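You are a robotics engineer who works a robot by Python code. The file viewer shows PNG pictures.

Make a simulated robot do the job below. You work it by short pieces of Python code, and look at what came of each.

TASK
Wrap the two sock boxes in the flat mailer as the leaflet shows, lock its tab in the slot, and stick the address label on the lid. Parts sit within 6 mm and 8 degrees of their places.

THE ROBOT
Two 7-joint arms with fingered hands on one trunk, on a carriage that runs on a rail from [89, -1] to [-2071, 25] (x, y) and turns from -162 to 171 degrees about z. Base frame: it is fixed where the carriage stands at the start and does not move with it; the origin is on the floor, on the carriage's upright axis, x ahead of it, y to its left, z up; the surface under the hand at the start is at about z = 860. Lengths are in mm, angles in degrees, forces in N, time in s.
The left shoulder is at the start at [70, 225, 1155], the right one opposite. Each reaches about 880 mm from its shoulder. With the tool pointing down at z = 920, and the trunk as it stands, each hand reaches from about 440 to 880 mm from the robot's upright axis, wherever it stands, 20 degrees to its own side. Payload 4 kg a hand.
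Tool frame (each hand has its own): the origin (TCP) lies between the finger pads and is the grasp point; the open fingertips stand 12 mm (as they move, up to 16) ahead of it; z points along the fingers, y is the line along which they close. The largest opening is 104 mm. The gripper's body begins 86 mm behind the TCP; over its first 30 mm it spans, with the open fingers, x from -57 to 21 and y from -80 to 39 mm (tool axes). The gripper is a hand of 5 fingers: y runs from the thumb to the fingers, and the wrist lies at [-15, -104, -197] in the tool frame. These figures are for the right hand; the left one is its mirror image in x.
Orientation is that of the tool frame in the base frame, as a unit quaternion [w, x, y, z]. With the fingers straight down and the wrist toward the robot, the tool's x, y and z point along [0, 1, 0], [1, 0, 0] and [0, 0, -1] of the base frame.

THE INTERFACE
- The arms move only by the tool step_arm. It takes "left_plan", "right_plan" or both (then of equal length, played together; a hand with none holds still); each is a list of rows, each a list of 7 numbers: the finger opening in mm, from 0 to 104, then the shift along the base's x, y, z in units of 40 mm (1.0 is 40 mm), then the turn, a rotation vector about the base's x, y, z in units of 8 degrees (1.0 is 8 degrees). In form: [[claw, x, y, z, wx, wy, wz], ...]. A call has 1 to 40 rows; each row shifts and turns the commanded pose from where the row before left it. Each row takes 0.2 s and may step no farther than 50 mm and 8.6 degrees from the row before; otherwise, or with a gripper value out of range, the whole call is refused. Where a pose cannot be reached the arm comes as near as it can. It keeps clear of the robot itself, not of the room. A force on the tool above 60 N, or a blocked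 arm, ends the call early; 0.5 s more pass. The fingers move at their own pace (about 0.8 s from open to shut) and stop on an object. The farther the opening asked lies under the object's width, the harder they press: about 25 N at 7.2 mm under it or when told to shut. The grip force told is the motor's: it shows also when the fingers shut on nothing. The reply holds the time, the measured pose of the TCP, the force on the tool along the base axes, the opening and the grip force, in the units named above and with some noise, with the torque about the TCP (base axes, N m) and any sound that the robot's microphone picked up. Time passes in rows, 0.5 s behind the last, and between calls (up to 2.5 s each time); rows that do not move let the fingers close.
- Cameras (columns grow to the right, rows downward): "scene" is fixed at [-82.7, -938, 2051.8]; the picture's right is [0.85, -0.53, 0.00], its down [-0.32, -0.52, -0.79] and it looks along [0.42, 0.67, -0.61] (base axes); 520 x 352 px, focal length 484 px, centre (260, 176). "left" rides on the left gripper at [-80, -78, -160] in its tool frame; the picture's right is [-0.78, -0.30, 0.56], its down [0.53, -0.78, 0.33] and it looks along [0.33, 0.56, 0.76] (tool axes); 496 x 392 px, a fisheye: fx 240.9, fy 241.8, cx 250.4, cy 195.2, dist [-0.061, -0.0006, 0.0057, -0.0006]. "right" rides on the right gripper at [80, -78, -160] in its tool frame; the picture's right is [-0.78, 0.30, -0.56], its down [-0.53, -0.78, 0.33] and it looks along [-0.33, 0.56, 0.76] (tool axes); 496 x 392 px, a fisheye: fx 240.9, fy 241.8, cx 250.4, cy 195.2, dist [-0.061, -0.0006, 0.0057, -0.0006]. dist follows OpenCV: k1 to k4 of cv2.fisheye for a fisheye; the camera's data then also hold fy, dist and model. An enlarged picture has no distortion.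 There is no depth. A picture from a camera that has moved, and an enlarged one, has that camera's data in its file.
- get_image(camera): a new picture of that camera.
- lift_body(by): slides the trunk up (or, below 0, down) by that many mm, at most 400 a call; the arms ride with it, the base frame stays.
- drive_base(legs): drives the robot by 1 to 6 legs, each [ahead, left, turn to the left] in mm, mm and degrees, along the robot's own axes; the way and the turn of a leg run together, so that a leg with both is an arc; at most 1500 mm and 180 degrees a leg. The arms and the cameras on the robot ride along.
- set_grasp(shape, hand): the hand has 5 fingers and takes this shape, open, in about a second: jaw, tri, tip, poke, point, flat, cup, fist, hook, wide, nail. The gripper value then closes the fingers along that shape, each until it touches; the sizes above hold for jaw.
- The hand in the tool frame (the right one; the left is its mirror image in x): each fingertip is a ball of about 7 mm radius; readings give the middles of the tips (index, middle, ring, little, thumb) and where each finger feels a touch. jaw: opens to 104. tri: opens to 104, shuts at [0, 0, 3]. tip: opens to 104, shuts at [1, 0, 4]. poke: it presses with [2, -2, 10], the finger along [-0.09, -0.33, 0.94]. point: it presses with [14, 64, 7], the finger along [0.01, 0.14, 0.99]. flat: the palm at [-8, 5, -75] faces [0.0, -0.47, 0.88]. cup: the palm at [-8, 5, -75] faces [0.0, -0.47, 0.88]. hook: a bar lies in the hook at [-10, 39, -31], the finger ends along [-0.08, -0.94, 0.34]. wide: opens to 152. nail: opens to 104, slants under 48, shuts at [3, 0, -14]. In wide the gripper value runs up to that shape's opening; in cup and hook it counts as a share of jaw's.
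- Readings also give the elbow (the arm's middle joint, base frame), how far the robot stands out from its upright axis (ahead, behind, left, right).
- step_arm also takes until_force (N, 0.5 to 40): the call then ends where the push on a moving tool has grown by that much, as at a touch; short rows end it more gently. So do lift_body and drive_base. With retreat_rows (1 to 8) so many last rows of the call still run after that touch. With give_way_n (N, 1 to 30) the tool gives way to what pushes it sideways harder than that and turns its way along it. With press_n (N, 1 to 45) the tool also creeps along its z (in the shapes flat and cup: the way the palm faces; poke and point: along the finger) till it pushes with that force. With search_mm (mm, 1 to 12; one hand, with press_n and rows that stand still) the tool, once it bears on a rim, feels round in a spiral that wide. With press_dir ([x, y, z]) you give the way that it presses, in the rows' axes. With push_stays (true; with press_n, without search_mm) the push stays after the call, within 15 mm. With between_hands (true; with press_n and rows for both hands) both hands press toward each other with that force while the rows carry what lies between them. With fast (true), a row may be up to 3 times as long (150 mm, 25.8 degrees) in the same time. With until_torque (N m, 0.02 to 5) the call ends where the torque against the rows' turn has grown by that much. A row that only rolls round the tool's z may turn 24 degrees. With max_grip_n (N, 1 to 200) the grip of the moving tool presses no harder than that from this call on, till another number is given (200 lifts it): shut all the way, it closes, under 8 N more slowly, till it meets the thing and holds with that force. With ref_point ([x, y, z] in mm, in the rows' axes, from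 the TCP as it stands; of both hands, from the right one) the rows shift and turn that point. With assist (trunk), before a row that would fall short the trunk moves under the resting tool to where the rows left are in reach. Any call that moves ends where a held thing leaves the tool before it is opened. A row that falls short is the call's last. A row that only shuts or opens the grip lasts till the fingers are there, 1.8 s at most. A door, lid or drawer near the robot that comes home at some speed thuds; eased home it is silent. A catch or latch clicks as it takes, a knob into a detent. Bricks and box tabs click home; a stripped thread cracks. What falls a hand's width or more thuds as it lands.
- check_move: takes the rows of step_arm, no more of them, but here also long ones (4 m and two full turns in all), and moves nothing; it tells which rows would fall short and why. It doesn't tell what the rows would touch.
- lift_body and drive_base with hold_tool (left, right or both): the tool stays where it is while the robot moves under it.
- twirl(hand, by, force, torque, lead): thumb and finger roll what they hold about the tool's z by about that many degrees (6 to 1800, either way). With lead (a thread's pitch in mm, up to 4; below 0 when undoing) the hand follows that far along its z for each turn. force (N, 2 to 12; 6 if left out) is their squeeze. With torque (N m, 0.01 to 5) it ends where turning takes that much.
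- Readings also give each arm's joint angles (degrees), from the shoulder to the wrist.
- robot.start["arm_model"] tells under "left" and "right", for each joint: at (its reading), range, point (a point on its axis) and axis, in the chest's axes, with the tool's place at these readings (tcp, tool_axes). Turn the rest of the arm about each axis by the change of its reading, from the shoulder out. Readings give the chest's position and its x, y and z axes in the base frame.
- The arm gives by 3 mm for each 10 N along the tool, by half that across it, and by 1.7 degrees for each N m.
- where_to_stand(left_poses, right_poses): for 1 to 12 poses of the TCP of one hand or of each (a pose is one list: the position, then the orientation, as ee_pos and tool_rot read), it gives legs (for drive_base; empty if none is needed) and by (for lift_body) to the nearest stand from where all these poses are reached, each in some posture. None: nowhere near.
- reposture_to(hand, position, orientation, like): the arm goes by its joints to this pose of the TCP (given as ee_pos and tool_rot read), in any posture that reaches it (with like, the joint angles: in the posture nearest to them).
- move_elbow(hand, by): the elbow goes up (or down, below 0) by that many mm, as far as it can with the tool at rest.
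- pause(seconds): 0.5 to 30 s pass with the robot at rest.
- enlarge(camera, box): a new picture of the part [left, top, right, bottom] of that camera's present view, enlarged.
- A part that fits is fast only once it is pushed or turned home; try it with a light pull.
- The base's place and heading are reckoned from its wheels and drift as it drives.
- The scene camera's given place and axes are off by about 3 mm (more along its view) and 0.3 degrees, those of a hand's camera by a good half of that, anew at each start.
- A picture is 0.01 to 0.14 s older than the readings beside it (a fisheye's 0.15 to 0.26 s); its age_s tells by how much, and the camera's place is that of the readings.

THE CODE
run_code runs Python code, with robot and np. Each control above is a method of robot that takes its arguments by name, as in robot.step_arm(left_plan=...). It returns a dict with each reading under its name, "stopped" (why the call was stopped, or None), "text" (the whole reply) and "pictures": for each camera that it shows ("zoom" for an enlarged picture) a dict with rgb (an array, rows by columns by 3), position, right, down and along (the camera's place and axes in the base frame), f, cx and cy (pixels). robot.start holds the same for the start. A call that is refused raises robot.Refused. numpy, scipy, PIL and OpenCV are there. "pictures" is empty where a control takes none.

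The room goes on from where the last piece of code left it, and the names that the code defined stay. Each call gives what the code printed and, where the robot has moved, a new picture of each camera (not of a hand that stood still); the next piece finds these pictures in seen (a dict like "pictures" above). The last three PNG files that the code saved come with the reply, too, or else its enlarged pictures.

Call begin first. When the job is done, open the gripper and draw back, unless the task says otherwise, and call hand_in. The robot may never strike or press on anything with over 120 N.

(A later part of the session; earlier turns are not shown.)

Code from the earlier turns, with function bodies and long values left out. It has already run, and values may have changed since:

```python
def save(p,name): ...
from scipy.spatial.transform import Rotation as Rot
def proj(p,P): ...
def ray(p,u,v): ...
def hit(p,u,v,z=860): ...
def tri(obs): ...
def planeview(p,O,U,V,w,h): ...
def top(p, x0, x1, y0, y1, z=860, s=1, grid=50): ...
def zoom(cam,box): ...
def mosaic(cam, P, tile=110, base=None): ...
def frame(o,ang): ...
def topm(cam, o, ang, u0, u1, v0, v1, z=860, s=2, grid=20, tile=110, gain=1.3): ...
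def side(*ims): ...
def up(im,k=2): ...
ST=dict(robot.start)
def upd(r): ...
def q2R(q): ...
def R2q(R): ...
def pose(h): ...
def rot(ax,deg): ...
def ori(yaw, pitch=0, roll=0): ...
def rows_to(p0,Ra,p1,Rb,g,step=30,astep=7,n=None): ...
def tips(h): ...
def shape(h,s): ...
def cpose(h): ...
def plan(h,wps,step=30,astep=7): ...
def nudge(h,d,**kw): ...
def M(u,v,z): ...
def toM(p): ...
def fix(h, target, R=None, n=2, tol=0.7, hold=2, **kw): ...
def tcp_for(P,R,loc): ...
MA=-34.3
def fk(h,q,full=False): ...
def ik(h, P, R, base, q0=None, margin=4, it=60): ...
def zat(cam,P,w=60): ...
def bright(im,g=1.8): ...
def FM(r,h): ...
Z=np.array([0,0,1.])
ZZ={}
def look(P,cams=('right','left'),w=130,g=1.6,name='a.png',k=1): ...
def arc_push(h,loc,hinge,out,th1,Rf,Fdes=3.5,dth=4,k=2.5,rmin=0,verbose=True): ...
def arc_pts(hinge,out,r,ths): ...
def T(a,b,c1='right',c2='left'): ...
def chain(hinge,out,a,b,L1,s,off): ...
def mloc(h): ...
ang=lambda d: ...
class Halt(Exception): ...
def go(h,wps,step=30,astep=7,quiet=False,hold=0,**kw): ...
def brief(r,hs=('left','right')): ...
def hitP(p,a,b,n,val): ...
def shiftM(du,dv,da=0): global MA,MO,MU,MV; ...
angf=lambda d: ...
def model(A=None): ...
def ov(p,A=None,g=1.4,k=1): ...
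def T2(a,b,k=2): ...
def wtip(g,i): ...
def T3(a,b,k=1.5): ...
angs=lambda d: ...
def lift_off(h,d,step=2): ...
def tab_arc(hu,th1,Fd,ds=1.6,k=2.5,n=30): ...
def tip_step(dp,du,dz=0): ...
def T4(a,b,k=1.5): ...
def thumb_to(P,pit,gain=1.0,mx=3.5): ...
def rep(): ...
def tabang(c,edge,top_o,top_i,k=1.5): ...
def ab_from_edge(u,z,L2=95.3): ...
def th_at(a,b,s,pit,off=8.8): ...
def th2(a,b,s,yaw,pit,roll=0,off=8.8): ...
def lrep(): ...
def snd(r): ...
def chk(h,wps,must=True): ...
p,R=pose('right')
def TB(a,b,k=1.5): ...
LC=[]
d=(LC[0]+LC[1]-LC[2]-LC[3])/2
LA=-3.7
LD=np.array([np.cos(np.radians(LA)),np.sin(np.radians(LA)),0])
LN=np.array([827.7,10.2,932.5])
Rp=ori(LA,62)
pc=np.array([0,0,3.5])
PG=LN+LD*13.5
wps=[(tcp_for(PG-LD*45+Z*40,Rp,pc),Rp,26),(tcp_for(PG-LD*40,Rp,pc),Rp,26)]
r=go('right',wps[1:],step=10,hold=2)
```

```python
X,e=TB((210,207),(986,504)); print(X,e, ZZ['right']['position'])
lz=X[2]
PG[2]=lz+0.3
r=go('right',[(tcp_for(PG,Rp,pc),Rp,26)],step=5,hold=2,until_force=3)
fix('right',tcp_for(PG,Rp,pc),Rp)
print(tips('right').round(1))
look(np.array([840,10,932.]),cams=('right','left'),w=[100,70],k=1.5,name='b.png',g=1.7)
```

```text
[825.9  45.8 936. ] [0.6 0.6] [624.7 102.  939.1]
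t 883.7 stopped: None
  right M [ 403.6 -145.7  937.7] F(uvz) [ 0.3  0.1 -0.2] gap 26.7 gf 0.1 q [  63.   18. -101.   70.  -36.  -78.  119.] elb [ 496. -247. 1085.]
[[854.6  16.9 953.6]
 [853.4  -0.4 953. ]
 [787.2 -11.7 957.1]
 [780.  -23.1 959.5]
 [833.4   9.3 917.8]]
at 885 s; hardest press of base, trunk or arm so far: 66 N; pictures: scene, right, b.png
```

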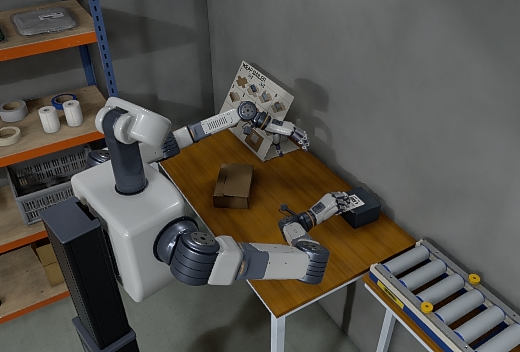

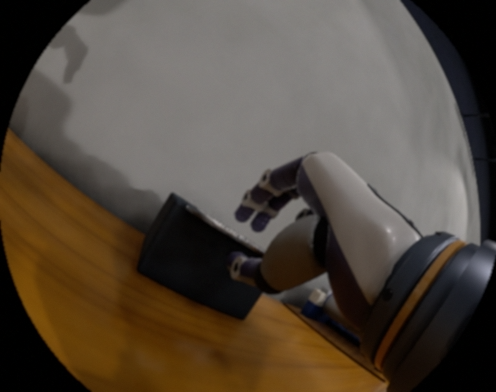

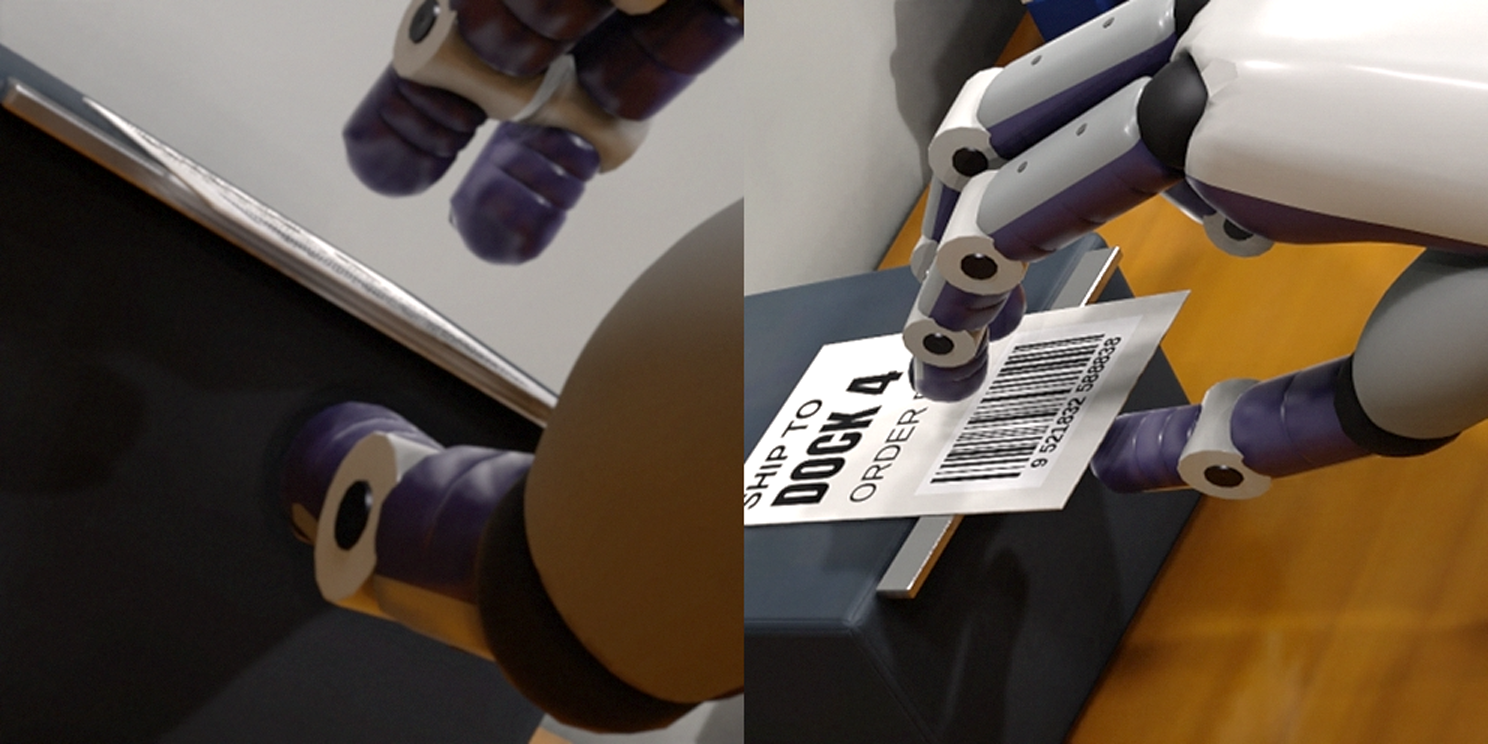

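```python
X,e=TB((222,212),(1062,508)); print(X,e)
r=go('right',[(None,None,10)],hold=3,quiet=True,max_grip_n=6); print(tips('right').round(1),r.get('right_touch'))
r=go('right',[(None,None,0)],hold=6,max_grip_n=6); print(tips('right').round(1)); snd(r)
look(np.array([850,10,932.]),cams=('right','left'),w=[110,80],k=1.5,name='b.png',g=1.7)
```

```text
[827.5  41.7 935.5] [1.7 1.7]
[[851.   16.9 946.3]
 [849.5  -0.3 947.1]
 [786.1 -11.9 958.3]
 [780.  -23.  959.6]
 [837.1   9.6 924.7]] None
t 888.7 stopped: None
  right M [ 405.8 -145.   938. ] F(uvz) [0.1 0.1 1.3] gap 0.0 gf 6.1 q [  63.   18. -101.   69.  -36.  -78.  119.] elb [ 494. -247. 1085.]
  | right_touch: [[7.9, 2.5, 6.6], [-7.0, 3.9, 9.4], -, -, [-0.4, -5.8, -10.3]]
[[848.2  17.2 942.2]
 [847.1   0.  942.4]
 [780.1 -10.3 963.3]
 [775.1 -21.3 965.1]
 [840.8   9.3 929.9]]
at 889 s; hardest press of base, trunk or arm so far: 66 N; pictures: scene, right, b.png
```

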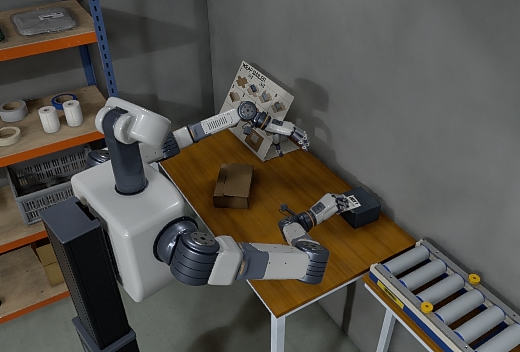

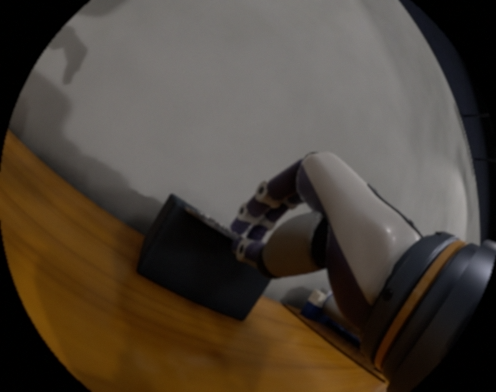

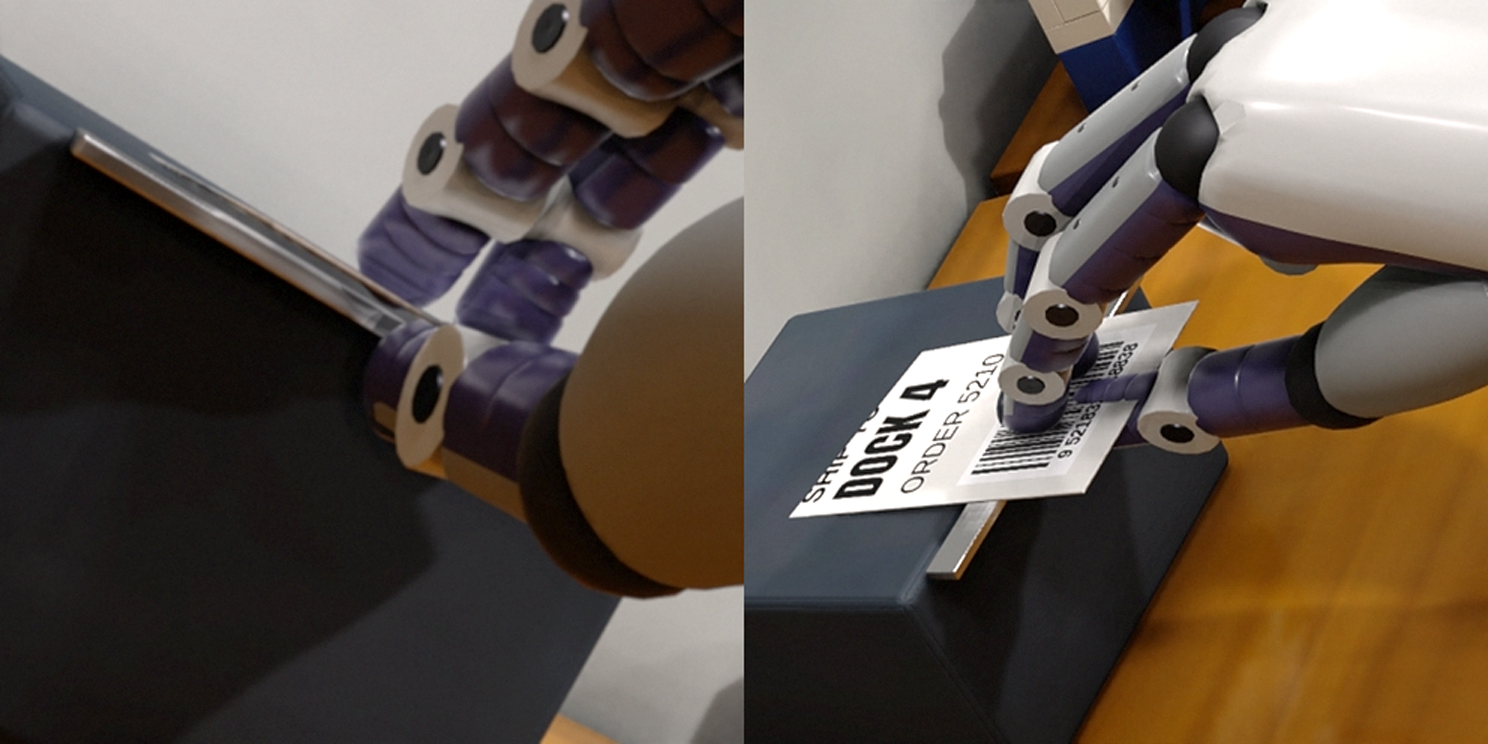

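```python
def rrep():
    print(pose('right')[0].round(1),np.round(ST['right_wrist_force'],1),'gap',ST['right_finger_gap'],'gf',ST['right_finger_force'],ST.get('right_touch'))
for i in range(3):
    r=nudge('right',Z*4-LD*1,step=2,quiet=True); rrep(); snd(r)
look(np.array([855,10,938.]),cams=('right','left'),w=[110,80],k=1.5,name='b.png',g=1.7)
```

```text
[839.7   8.6 942.4] [0.4 0.2 2.1] gap 0.0 gf 6.3 [[7.7, 2.2, 6.4], [-6.4, 2.7, 8.0], None, None, [0.1, -4.4, -8.3]]
[839.5   9.6 944.9] [ 0.5 -0.8  1.2] gap 0.0 gf 5.8 [[7.7, 2.5, 6.3], [-7.6, 1.9, 5.9], None, None, [-0.2, -3.2, -5.1]]
[837.2   8.5 949.2] [0.2 0.3 1.4] gap 0.0 gf 6.0 [[7.9, 2.5, 6.3], [-9.1, 1.4, 5.3], None, None, [-0.6, -1.9, -2.1]]
at 891 s; hardest press of base, trunk or arm so far: 66 N; pictures: scene, right, b.png
```

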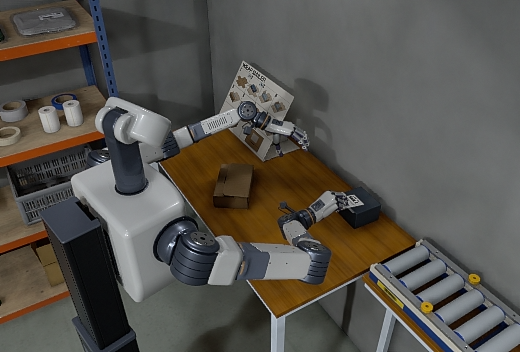

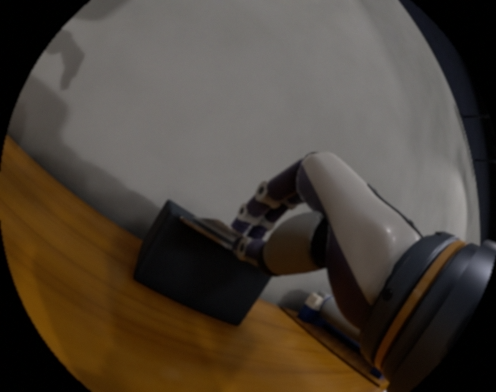

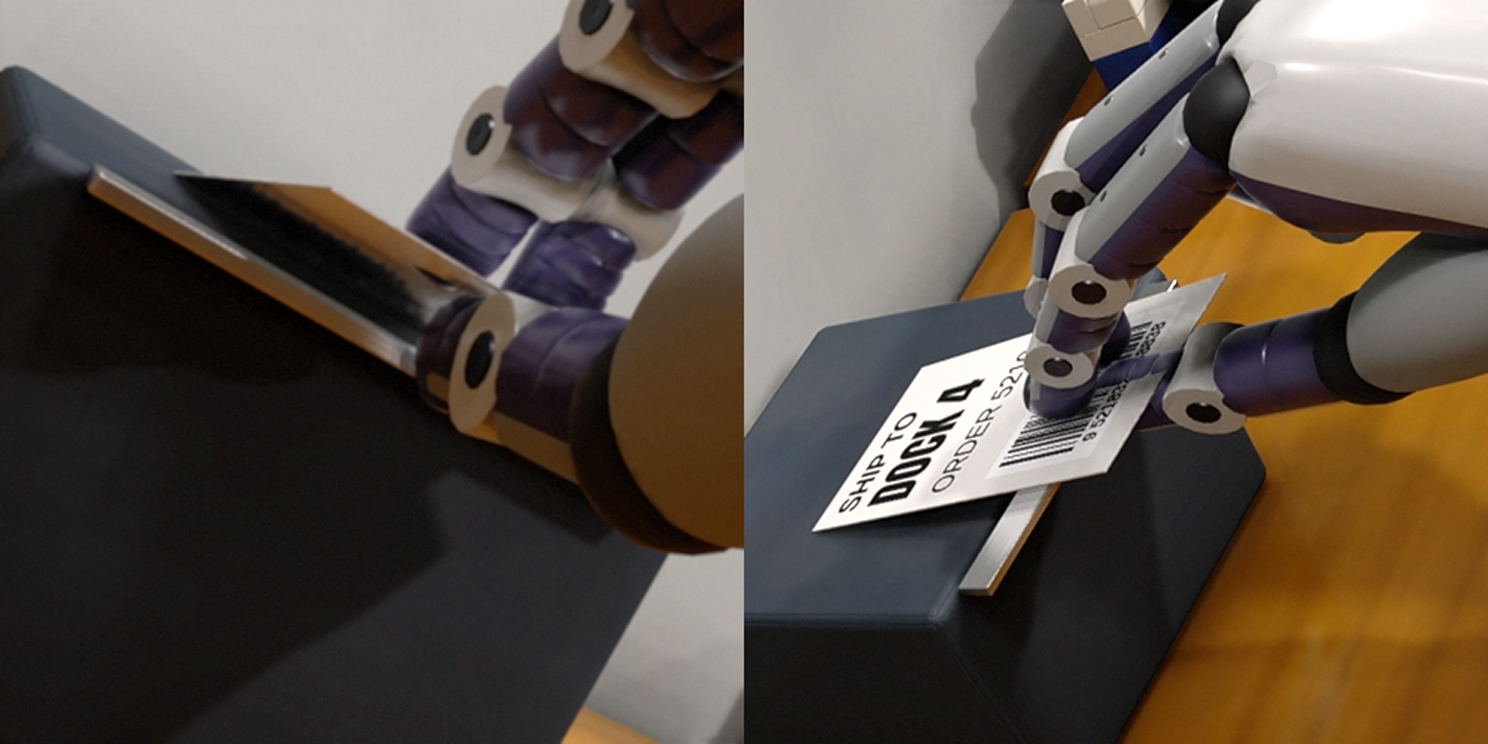

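```python
for i in range(5):
    r=nudge('right',Z*8,step=3,quiet=True); rrep(); snd(r)
look(pose('right')[0]+LD*25-Z*15,cams=('right','left'),w=[120,90],k=1.5,name='b.png',g=1.7)
```

```text
[836.8   9.  956.5] [0.7 0.4 0.2] gap 0.0 gf 5.6 [[8.6, 0.5, 4.4], [-7.8, 0.1, 5.4], None, None, [0.6, -0.5, 1.9]]
[837.8   9.5 965.1] [-0.3  0.  -0.1] gap 0.0 gf 5.8 [[9.2, 1.3, 4.3], [-8.3, -0.4, 3.9], None, None, [-0.4, -0.1, 3.1]]
[837.5  11.3 974.4] [-0.5 -0.4 -0.3] gap 0.0 gf 6.2 [[9.3, 1.3, 4.0], [-7.9, 0.0, 3.3], None, None, [-0.6, -0.7, 2.6]]
[837.9   9.8 981.2] [0.7 0.3 0.5] gap 0.0 gf 6.0 [[9.6, 0.8, 4.1], [-7.6, 0.1, 4.1], None, None, [-0.6, 0.1, 3.7]]
[836.7   9.4 989.8] [-0.2 -1.4  0.4] gap 0.0 gf 5.9 [[8.9, 0.8, 4.9], [-7.7, -0.3, 4.1], None, None, [-0.8, 0.0, 3.9]]
at 896 s; hardest press of base, trunk or arm so far: 66 N; pictures: scene, right, b.png
```

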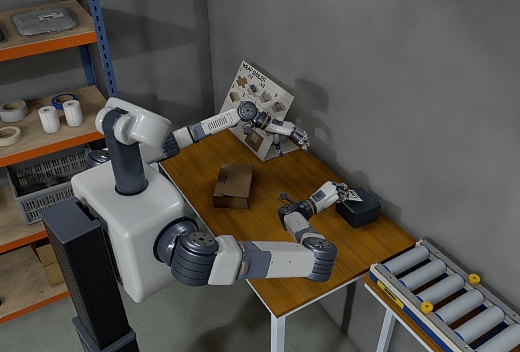

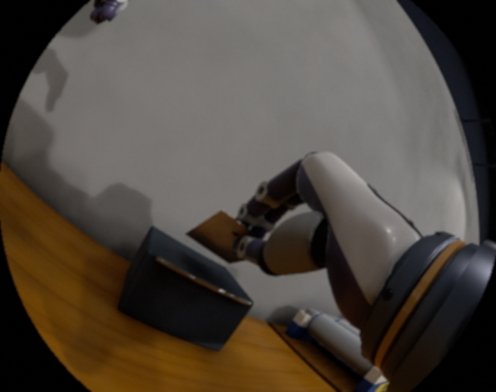

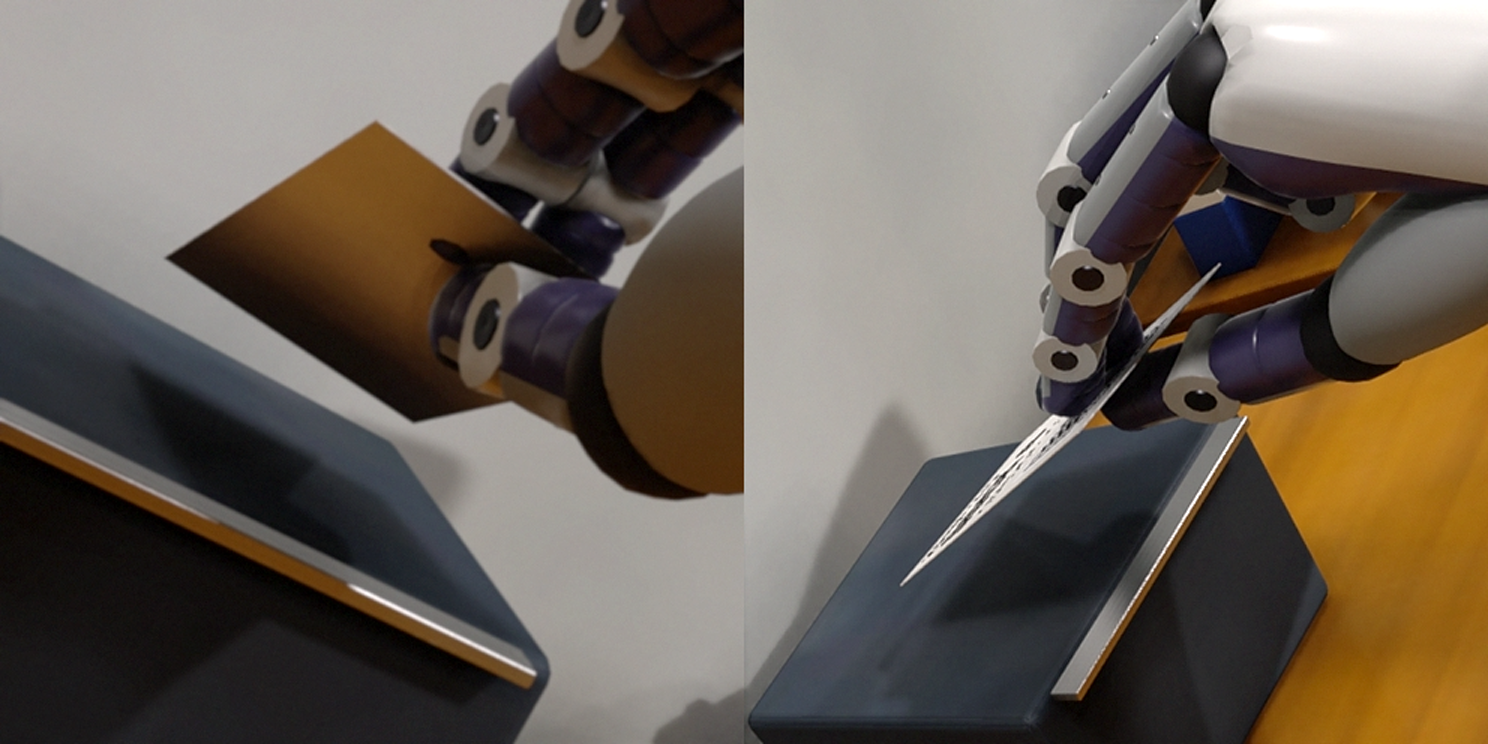

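```python
from scipy.optimize import least_squares
LCo=np.array([[45,30,0],[45,-30,0],[-45,30,0],[-45,-30,0.]]) # farL, farR, nearL, nearR in label axes (x toward far end, y left, z print side)
def fit_label(obs,c0,R0_):
    # obs: list of (pic,corner index,u,v)
    def res(x):
        Rl=Rot.from_rotvec(x[3:]).as_matrix()@R0_; out=[]
        for pic,i,u,v in obs:
            P=c0+x[:3]+Rl@LCo[i]; d=ray(pic,u,v); w=P-pic['position']; out+=list(w-d*(w@d))
        return np.array(out)
    s=least_squares(res,np.zeros(6)); Rl=Rot.from_rotvec(s.x[3:]).as_matrix()@R0_
    return c0+s.x[:3],Rl,np.linalg.norm(s.fun.reshape(-1,3),axis=1).round(1)
k=1.5; cr,cl=ZZ['right'],ZZ['left']
obs=[(cr,0,166/k,258/k),(cr,2,376/k,121/k),(cr,1,414/k,422/k),(cl,0,(901-744)/k,586/k),(cl,3,(1220-744)/k,264/k)]
p,R=pose('right'); R0l=rot('z',LA)@rot('y',28)
for ob in (obs,obs[:3]):
    c,Rl,e=fit_label(ob,p+R0l@[33,0,0],R0l); print(c.round(1),Rot.from_matrix(Rl).as_euler('ZYX',degrees=True).round(1),e,'in tool',(R.T@(c-p)).round(1))
c,Rl,e=fit_label(obs,p+R0l@[33,0,0],R0l); LBc=R.T@(c-p); LBR=R.T@Rl; print(LBR.round(3))
```

```text
[862.8  10.4 977.1] [-5.8 26.3  4.7] [2.  2.1 1.7 3.  2.8] in tool [ 2.9  1.  28.8]
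[867.5   7.4 978.4] [-5.7 27.3  4.4] [0. 0. 0.] in tool [ 0.2  4.4 32.6]
[[-0.   1.  -0.1]
 [ 0.   0.1  1. ]
 [ 1.   0.  -0. ]]
at 896 s; hardest press of base, trunk or arm so far: 66 N; pictures: none, as the robot has not moved
```

```python
c,Rl,e=fit_label(obs[:3],p+R0l@[33,0,0],R0l); LBc=R.T@(c-p); LBR=R.T@Rl
shape('left','poke'); print(mloc('left'))
pkl=mloc('left')[0]
RL=ori(MA+5,18)
wps=[(np.array([700,380,1060.]),ori(-38,20)),(tcp_for(M(10,85,990),RL,pkl),RL)]
chk('left',wps); r=go('left',wps,step=25,astep=6,hold=1)
def lab_pose(E,yaw,tilt,roll):
    # E: middle of the label's far edge
    Rl=rot('z',yaw)@rot('y',tilt)@rot('x',roll); c=np.array(E)-Rl@[45,0,0]; Rt_=Rl@LBR.T
    return (c-Rt_@LBc,Rt_)
w1=(np.array([760,60,1030.]),ori(10,62))
w2=lab_pose(M(40,-90,990),40,27,4)
w3=lab_pose(M(17.5,0,975),MA+90,27,3)
chk('right',[w1,w2,w3,lab_pose(M(17.5,45,921),MA+90,27,3)])
for w in (w1,w2,w3):
    r=go('right',[w],step=15,astep=4,quiet=True); rrep(); print(r['right_elbow'])
go('right',[(None,None)],hold=2,quiet=True)
look(M(10,0,925),cams=('right','left'),w=[230,200],k=1.5,name='b.png',g=1.6)
```

```text
[[ -2.    6.7   4.9]
 [ 10.2  -3.7 -42.9]
 [ 24.8  -7.1 -52. ]
 [ 38.4  -8.5 -54.6]
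 [-10.3   0.3 -37.5]]
every row is in reach
t 900.4 stopped: None
  left M [  0.9  87.  990.9] F(uvz) [ 0.5  0.2 -0.5] gap 0.2 gf 0.1 q [ 45.  60. -41.  85.  98. -48. -36.] elb [ 201.  540. 1121.]
  | right_touch: [[8.6, 1.1, 3.6], [-7.5, -0.1, 3.9], -, -, [-0.6, 0.4, 2.9]]
every row is in reach
[ 760.6   58.2 1028.8] [-0.4 -0.5 -0.6] gap 0.0 gf 6.2 [[9.1, 0.9, 3.7], [-8.8, 0.4, 3.2], None, None, [-1.9, -0.4, 3.0]]
[504.3, -294.8, 1127.6]
[ 523.6  222.9 1022.4] [ 0.   0.2 -0.2] gap 0.0 gf 6.1 [[8.6, 0.4, 4.7], [-7.6, 0.7, 4.1], None, None, [-1.2, 0.0, 3.4]]
[503.1, -217.2, 1096.5]
[ 573.3  299.8 1006. ] [ 0.8 -0.5  0.3] gap 0.0 gf 5.9 [[9.5, 1.0, 4.0], [-7.8, 0.6, 4.2], None, None, [-0.9, -0.3, 3.4]]
[510.6, -188.5, 1122.4]
at 909 s; hardest press of base, trunk or arm so far: 66 N; pictures: scene, right, left, b.png
```

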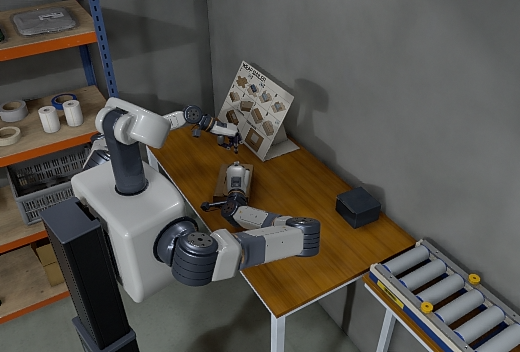

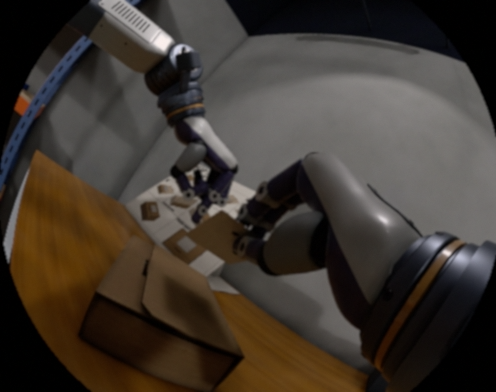

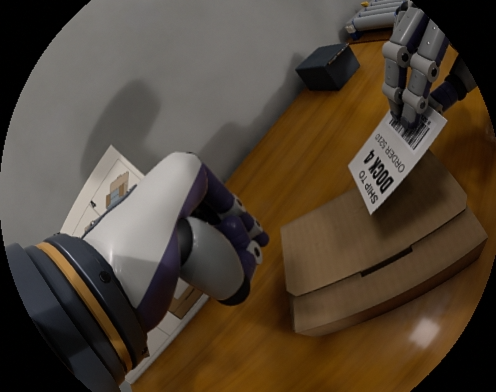

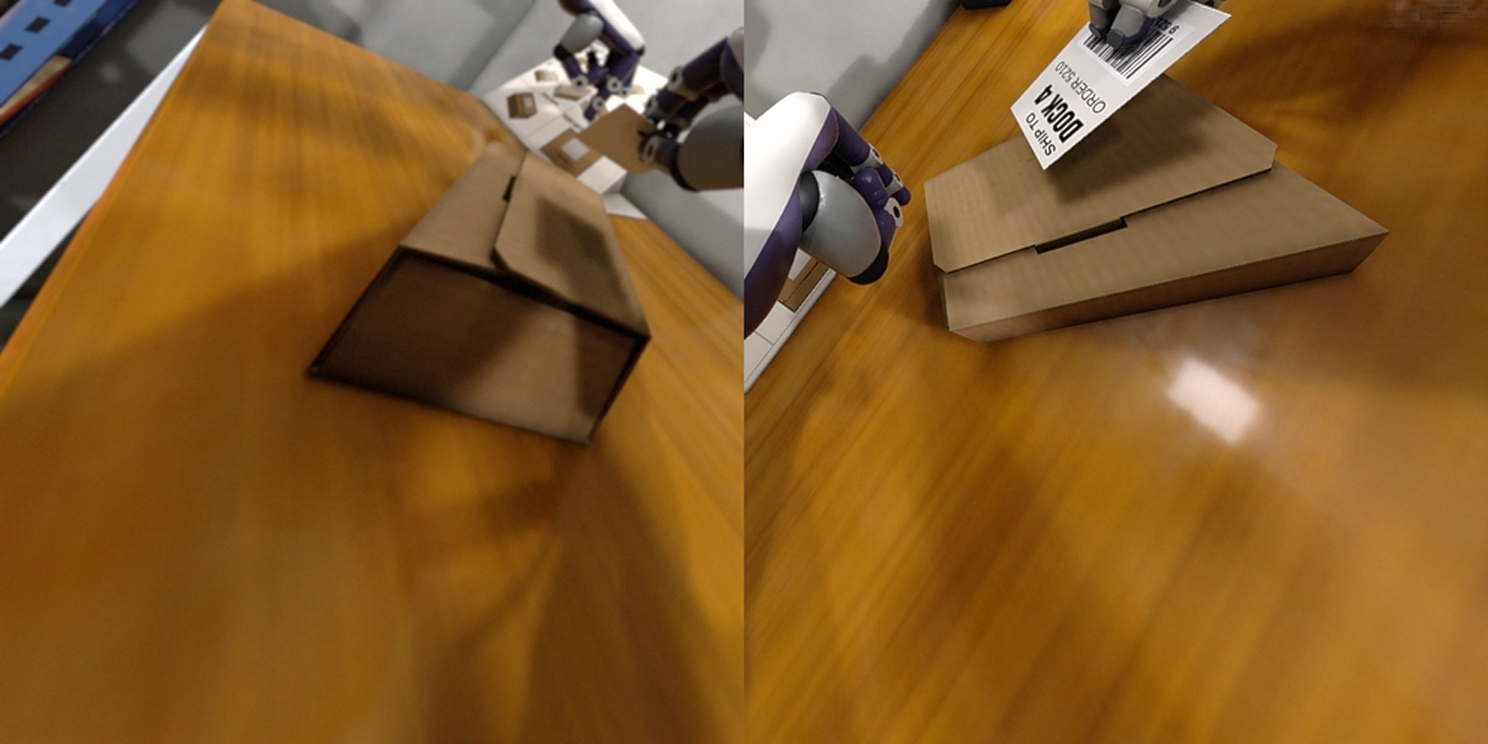

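```python
w=lab_pose(M(17.5,45,931),MA+90,27,3)
r=go('right',[w],step=8,astep=4,hold=2,until_force=3); fix('right',w[0],w[1])
print(ST['right_elbow'])
def zbox(cam,pts,m=12):
    b=robot.get_image(camera=cam)['pictures'][cam]; q=np.array([proj(b,P) for P in pts]); c=(q.min(0)+q.max(0))/2; w_=(q.max(0)-q.min(0)).max()+2*m
    Hh,Ww=b['rgb'].shape[:2]; h_=w_*352/520 if cam=='scene' else w_
    l=np.clip(c[0]-w_/2,0,Ww-w_); t=np.clip(c[1]-h_/2,0,Hh-h_); return zoom(cam,[l,t,l+w_,t+h_])
ZF=zbox('left',[M(65,101,918),M(-65,101,914),M(17,0,920)]); ZN=zbox('left',[M(65,-101,918),M(-65,-101,914),M(17,0,920)])
save(up(bright(side(ZF,ZN),1.5),1.5),'a.png')
look(M(17,0,940),cams=('right','left'),w=[130,130],k=1.5,name='b.png',g=1.6)
```

```text
t 912.2 stopped: None
  right M [ 19.1 -27.  963.8] F(uvz) [ 0.2 -0.1 -0. ] gap 0.0 gf 5.5 q [  67.    2. -110.   78.  -57.  -50.  130.] elb [ 495. -149. 1096.]
  | right_touch: [[8.8, 1.6, 4.1], [-7.9, 0.0, 4.9], -, -, [-0.5, 0.3, 2.7]]
[493.9, -147.4, 1097.6]
at 914 s; hardest press of base, trunk or arm so far: 66 N; pictures: scene, right, a.png, b.png
```

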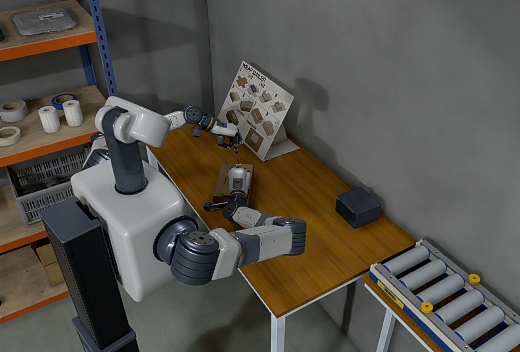

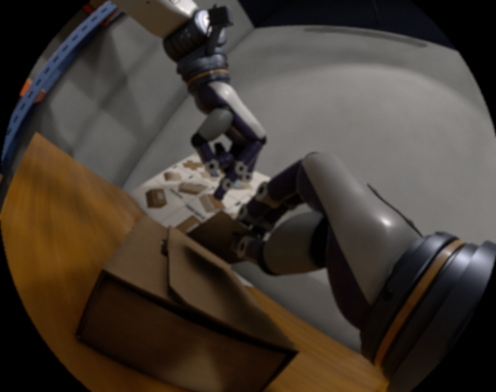

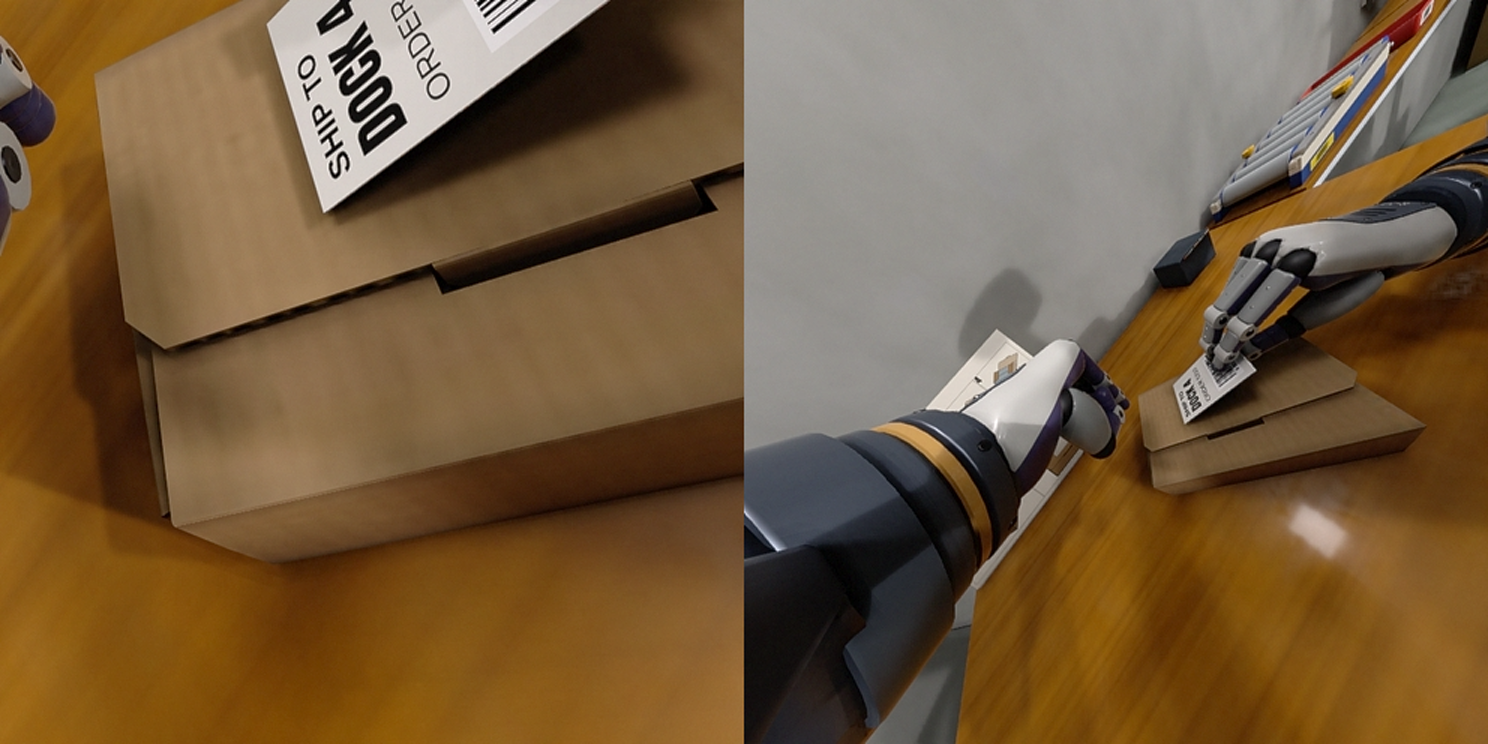

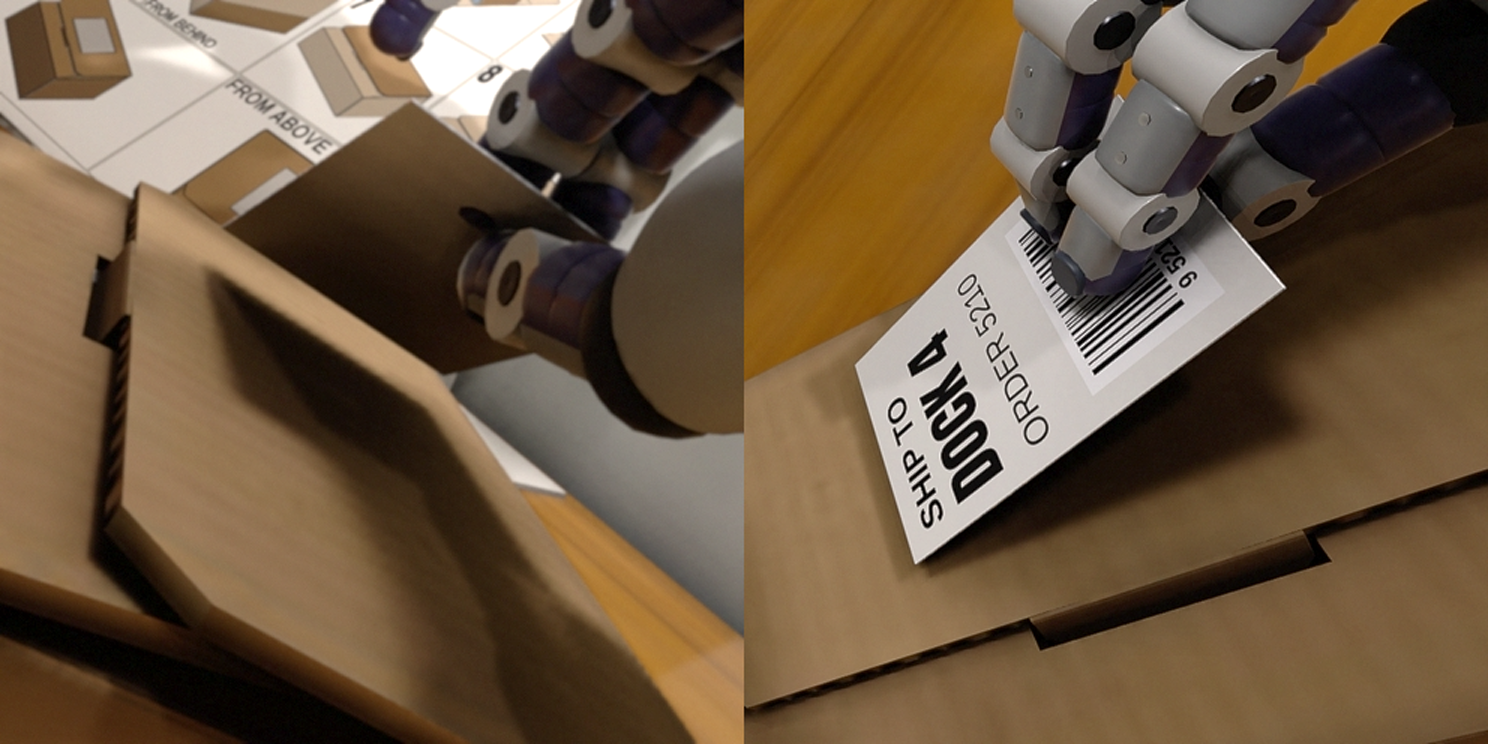

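```python
ZL=ZZ['left']; ZR=ZZ['right']
ZN=zat('left',M(0,-85,918),100); save(up(bright(ZN['rgb'],1.7),1.5),'a.png')
k=1.5
obsL=[(ZL,0,(915-744)/k,563/k),(ZL,1,(855-744)/k,365/k),(ZL,2,(1285-744)/k,287/k),(ZL,3,(1119-744)/k,96/k)]
p,R=pose('right')
for ob in (obsL,obsL[:3],obsL+[(ZR,2,412/k,101/k)]):
    c,Rl,e=fit_label(ob,p+R@LBc,R@LBR); print(toM(c).round(1),(Rot.from_matrix(Rl).as_euler('ZYX',degrees=True)-[MA+90,0,0]).round(1),e,'far edge',toM(c+Rl@[45,0,0]).round(1))
```

```text
[ 16.1   0.6 947.8] [-0.4 27.4  3.6] [0. 0. 0. 0.] far edge [ 16.4  40.6 927.1]
[ 16.    0.6 948. ] [-0.5 27.5  3.6] [0. 0. 0.] far edge [ 16.3  40.5 927.2]
[ 15.    0.6 949.7] [-0.2 27.9  4.7] [0.5 0.3 0.8 0.7 1. ] far edge [ 15.1  40.4 928.7]
at 914 s; hardest press of base, trunk or arm so far: 66 N; pictures: a.png
```

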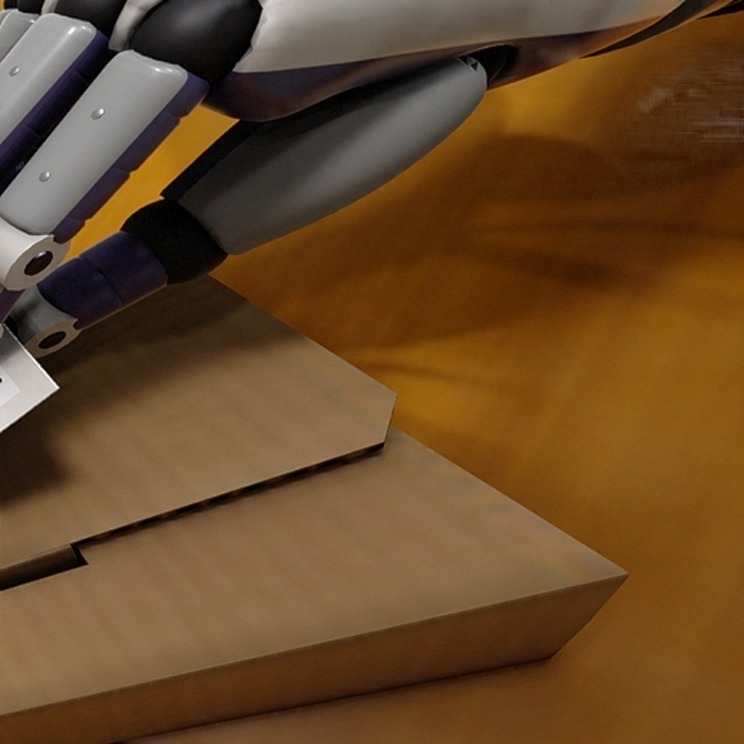

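```python
def fit_pts(obs,c0,R0_):
    def res(x):
        Rl=Rot.from_rotvec(x[3:]).as_matrix()@R0_; out=[]
        for pic,Q,u,v in obs:
            P=c0+x[:3]+Rl@np.array(Q,float); d=ray(pic,u,v); w=P-pic['position']; out+=list(w-d*(w@d))
        return np.array(out)
    s=least_squares(res,np.zeros(6)); Rl=Rot.from_rotvec(s.x[3:]).as_matrix()@R0_
    return c0+s.x[:3],Rl,np.linalg.norm(s.fun.reshape(-1,3),axis=1).round(1)
k=1.5; hl=47.65
ob=[(ZF,(hl+0.7,101,-0.4),94/k,74/k),(ZF,(-hl+10,101,0),124/k,319/k),(ZF,(-hl,91,0),164/k,348/k),(ZF,(-hl,25,0),430/k,264/k),(ZF,(-hl,-25,0),690/k,180/k),
    (ZN,(-hl,-91,0),385/k,442/k),(ZN,(-hl+10,-101,0),396/k,396/k),(ZN,(-hl,-25,0),70/k,543/k)]
LDc,LDR,e=fit_pts(ob,M(17.5,0,919),rot('z',MA)@rot('y',3))
print(toM(LDc).round(1),(Rot.from_matrix(LDR).as_euler('ZYX',degrees=True)-[MA,0,0]).round(2),e)
c,Rl,e=fit_label(obsL,p+R@LBc,R@LBR)
def inlid(P): return LDR.T@(np.array(P)-LDc)
for i in range(4): print(inlid(c+Rl@LCo[i]).round(1))
```

```text
[ 17.6   0.1 919.5] [-0.3  3.9  0.6] [0.4 0.5 0.3 0.3 0.2 0.3 0.1 0.1]
[-32.   41.5   6.7]
[27.9 39.7  7.4]
[-34.9 -38.   48.8]
[ 25.  -39.8  49.6]
at 914 s; hardest press of base, trunk or arm so far: 66 N; pictures: none, as the robot has not moved
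```

```python
def move_label(E_now,E_new,dyaw,**kw):
    p,R=cpose('right'); Q=Rot.from_rotvec(LDR[:,2]*np.radians(dyaw)).as_matrix()
    pm=pose('right')[0]
    d=(E_new+Q@(pm-E_now))-pm
    return go('right',[(p+d,Q@R)],step=2,astep=1,quiet=True,hold=2,**kw)
E=c+Rl@[45,0,0]; En=LDc+LDR@[0.4,45,3.2]
move_label(E,En,1.7); rrep()
look(M(17,5,938),cams=('right','left'),w=[130,130],k=1.5,name='b.png',g=1.6)
```

```text
[605.9 336.2 959.6] [ 0.6 -0.1  0.1] gap 0.0 gf 5.8 [[9.1, 0.6, 4.2], [-7.8, -0.1, 5.0], None, None, [-1.0, 0.1, 2.9]]
at 915 s; hardest press of base, trunk or arm so far: 66 N; pictures: scene, right, b.png
```

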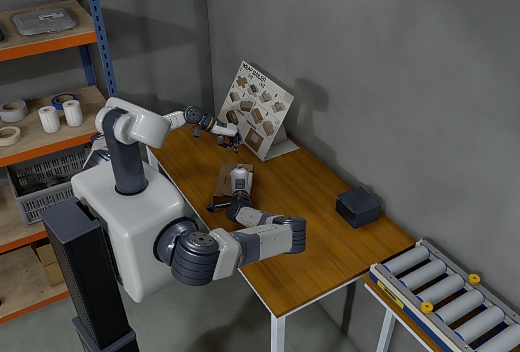

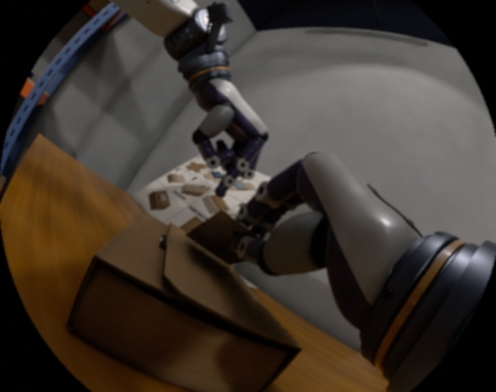

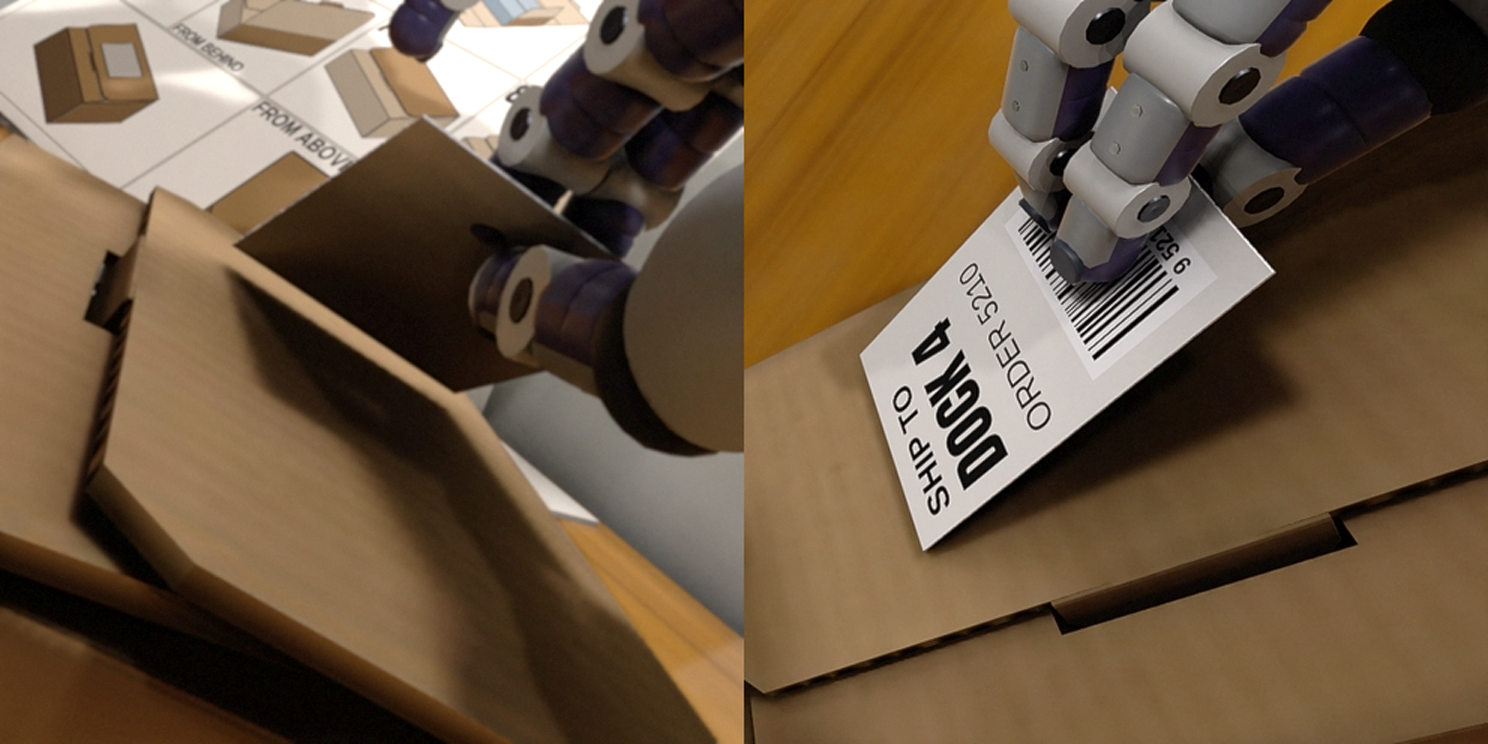

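```python
def hitlid(pic,u,v):
    d=ray(pic,u,v); o=pic['position']; n=LDR[:,2]; return inlid(o+d*((LDc-o)@n)/(d@n))
ZL=ZZ['left']
obsL=[(ZL,0,(924-744)/k,549/k),(ZL,1,(860-744)/k,356/k),(ZL,2,(1275-744)/k,271/k),(ZL,3,(1113-744)/k,87/k)]
p,R=pose('right'); c,Rl,e=fit_label(obsL,p+R@LBc,R@LBR); print(e)
for i in range(4): print(inlid(c+Rl@LCo[i]).round(1))
print('tab',hitlid(ZL,(1051-744)/k,602/k).round(1),hitlid(ZL,(1330-744)/k,512/k).round(1))
```

```text
[0.2 0.2 0.1 0.1]
[-29.6  44.9   2.7]
[30.4 44.9  3.1]
[-29.9 -34.8  44.6]
[ 30.1 -34.8  44.9]
tab [-48.   24.7   0. ] [-47.9 -25.1   0. ]
at 915 s; hardest press of base, trunk or arm so far: 66 N; pictures: none, as the robot has not moved
```

```python
nL=LDR[:,2]; vL=LDR[:,1]; uL=LDR[:,0]
r=nudge('right',-nL*3.3,step=1.5,quiet=True,hold=1); rrep(); snd(r)
t0=27.7
for t1 in (24,20.5,17):
    d=nL*77*(np.sin(np.radians(t1))-np.sin(np.radians(t0)))-vL*77*(np.cos(np.radians(t1))-np.cos(np.radians(t0))); t0=t1
    r=nudge('right',d,step=2,quiet=True,hold=1); rrep(); snd(r)
    if np.linalg.norm(ST['right_wrist_force'])>4: break
look(M(17,5,932),cams=('right','left'),w=[130,130],k=1.5,name='b.png',g=1.6)
```

```text
[604.8 338.1 956.4] [-0.6 -0.5  0.2] gap 0.0 gf 5.8 [[8.3, 1.4, 4.0], [-7.4, 0.2, 4.4], None, None, [-0.5, 0.2, 2.5]]
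[602.7 335.9 951.1] [ 0.1  0.4 -0.1] gap 0.0 gf 5.9 [[8.9, 1.8, 3.7], [-7.9, 0.2, 3.9], None, None, [-1.0, 0.3, 3.0]]
[603.2 334.1 946.9] [-0.3 -1.2  0. ] gap 0.0 gf 5.9 [[8.5, 2.3, 4.7], [-8.0, 0.0, 3.6], None, None, [-0.6, -0.5, 1.8]]
[601.2 334.  943.9] [ 0.4 -0.2 -0.5] gap 0.0 gf 6.2 [[8.9, 2.1, 4.6], [-8.2, 0.2, 3.6], None, None, [-0.9, -0.1, 1.9]]
at 919 s; hardest press of base, trunk or arm so far: 66 N; pictures: scene, right, b.png
```

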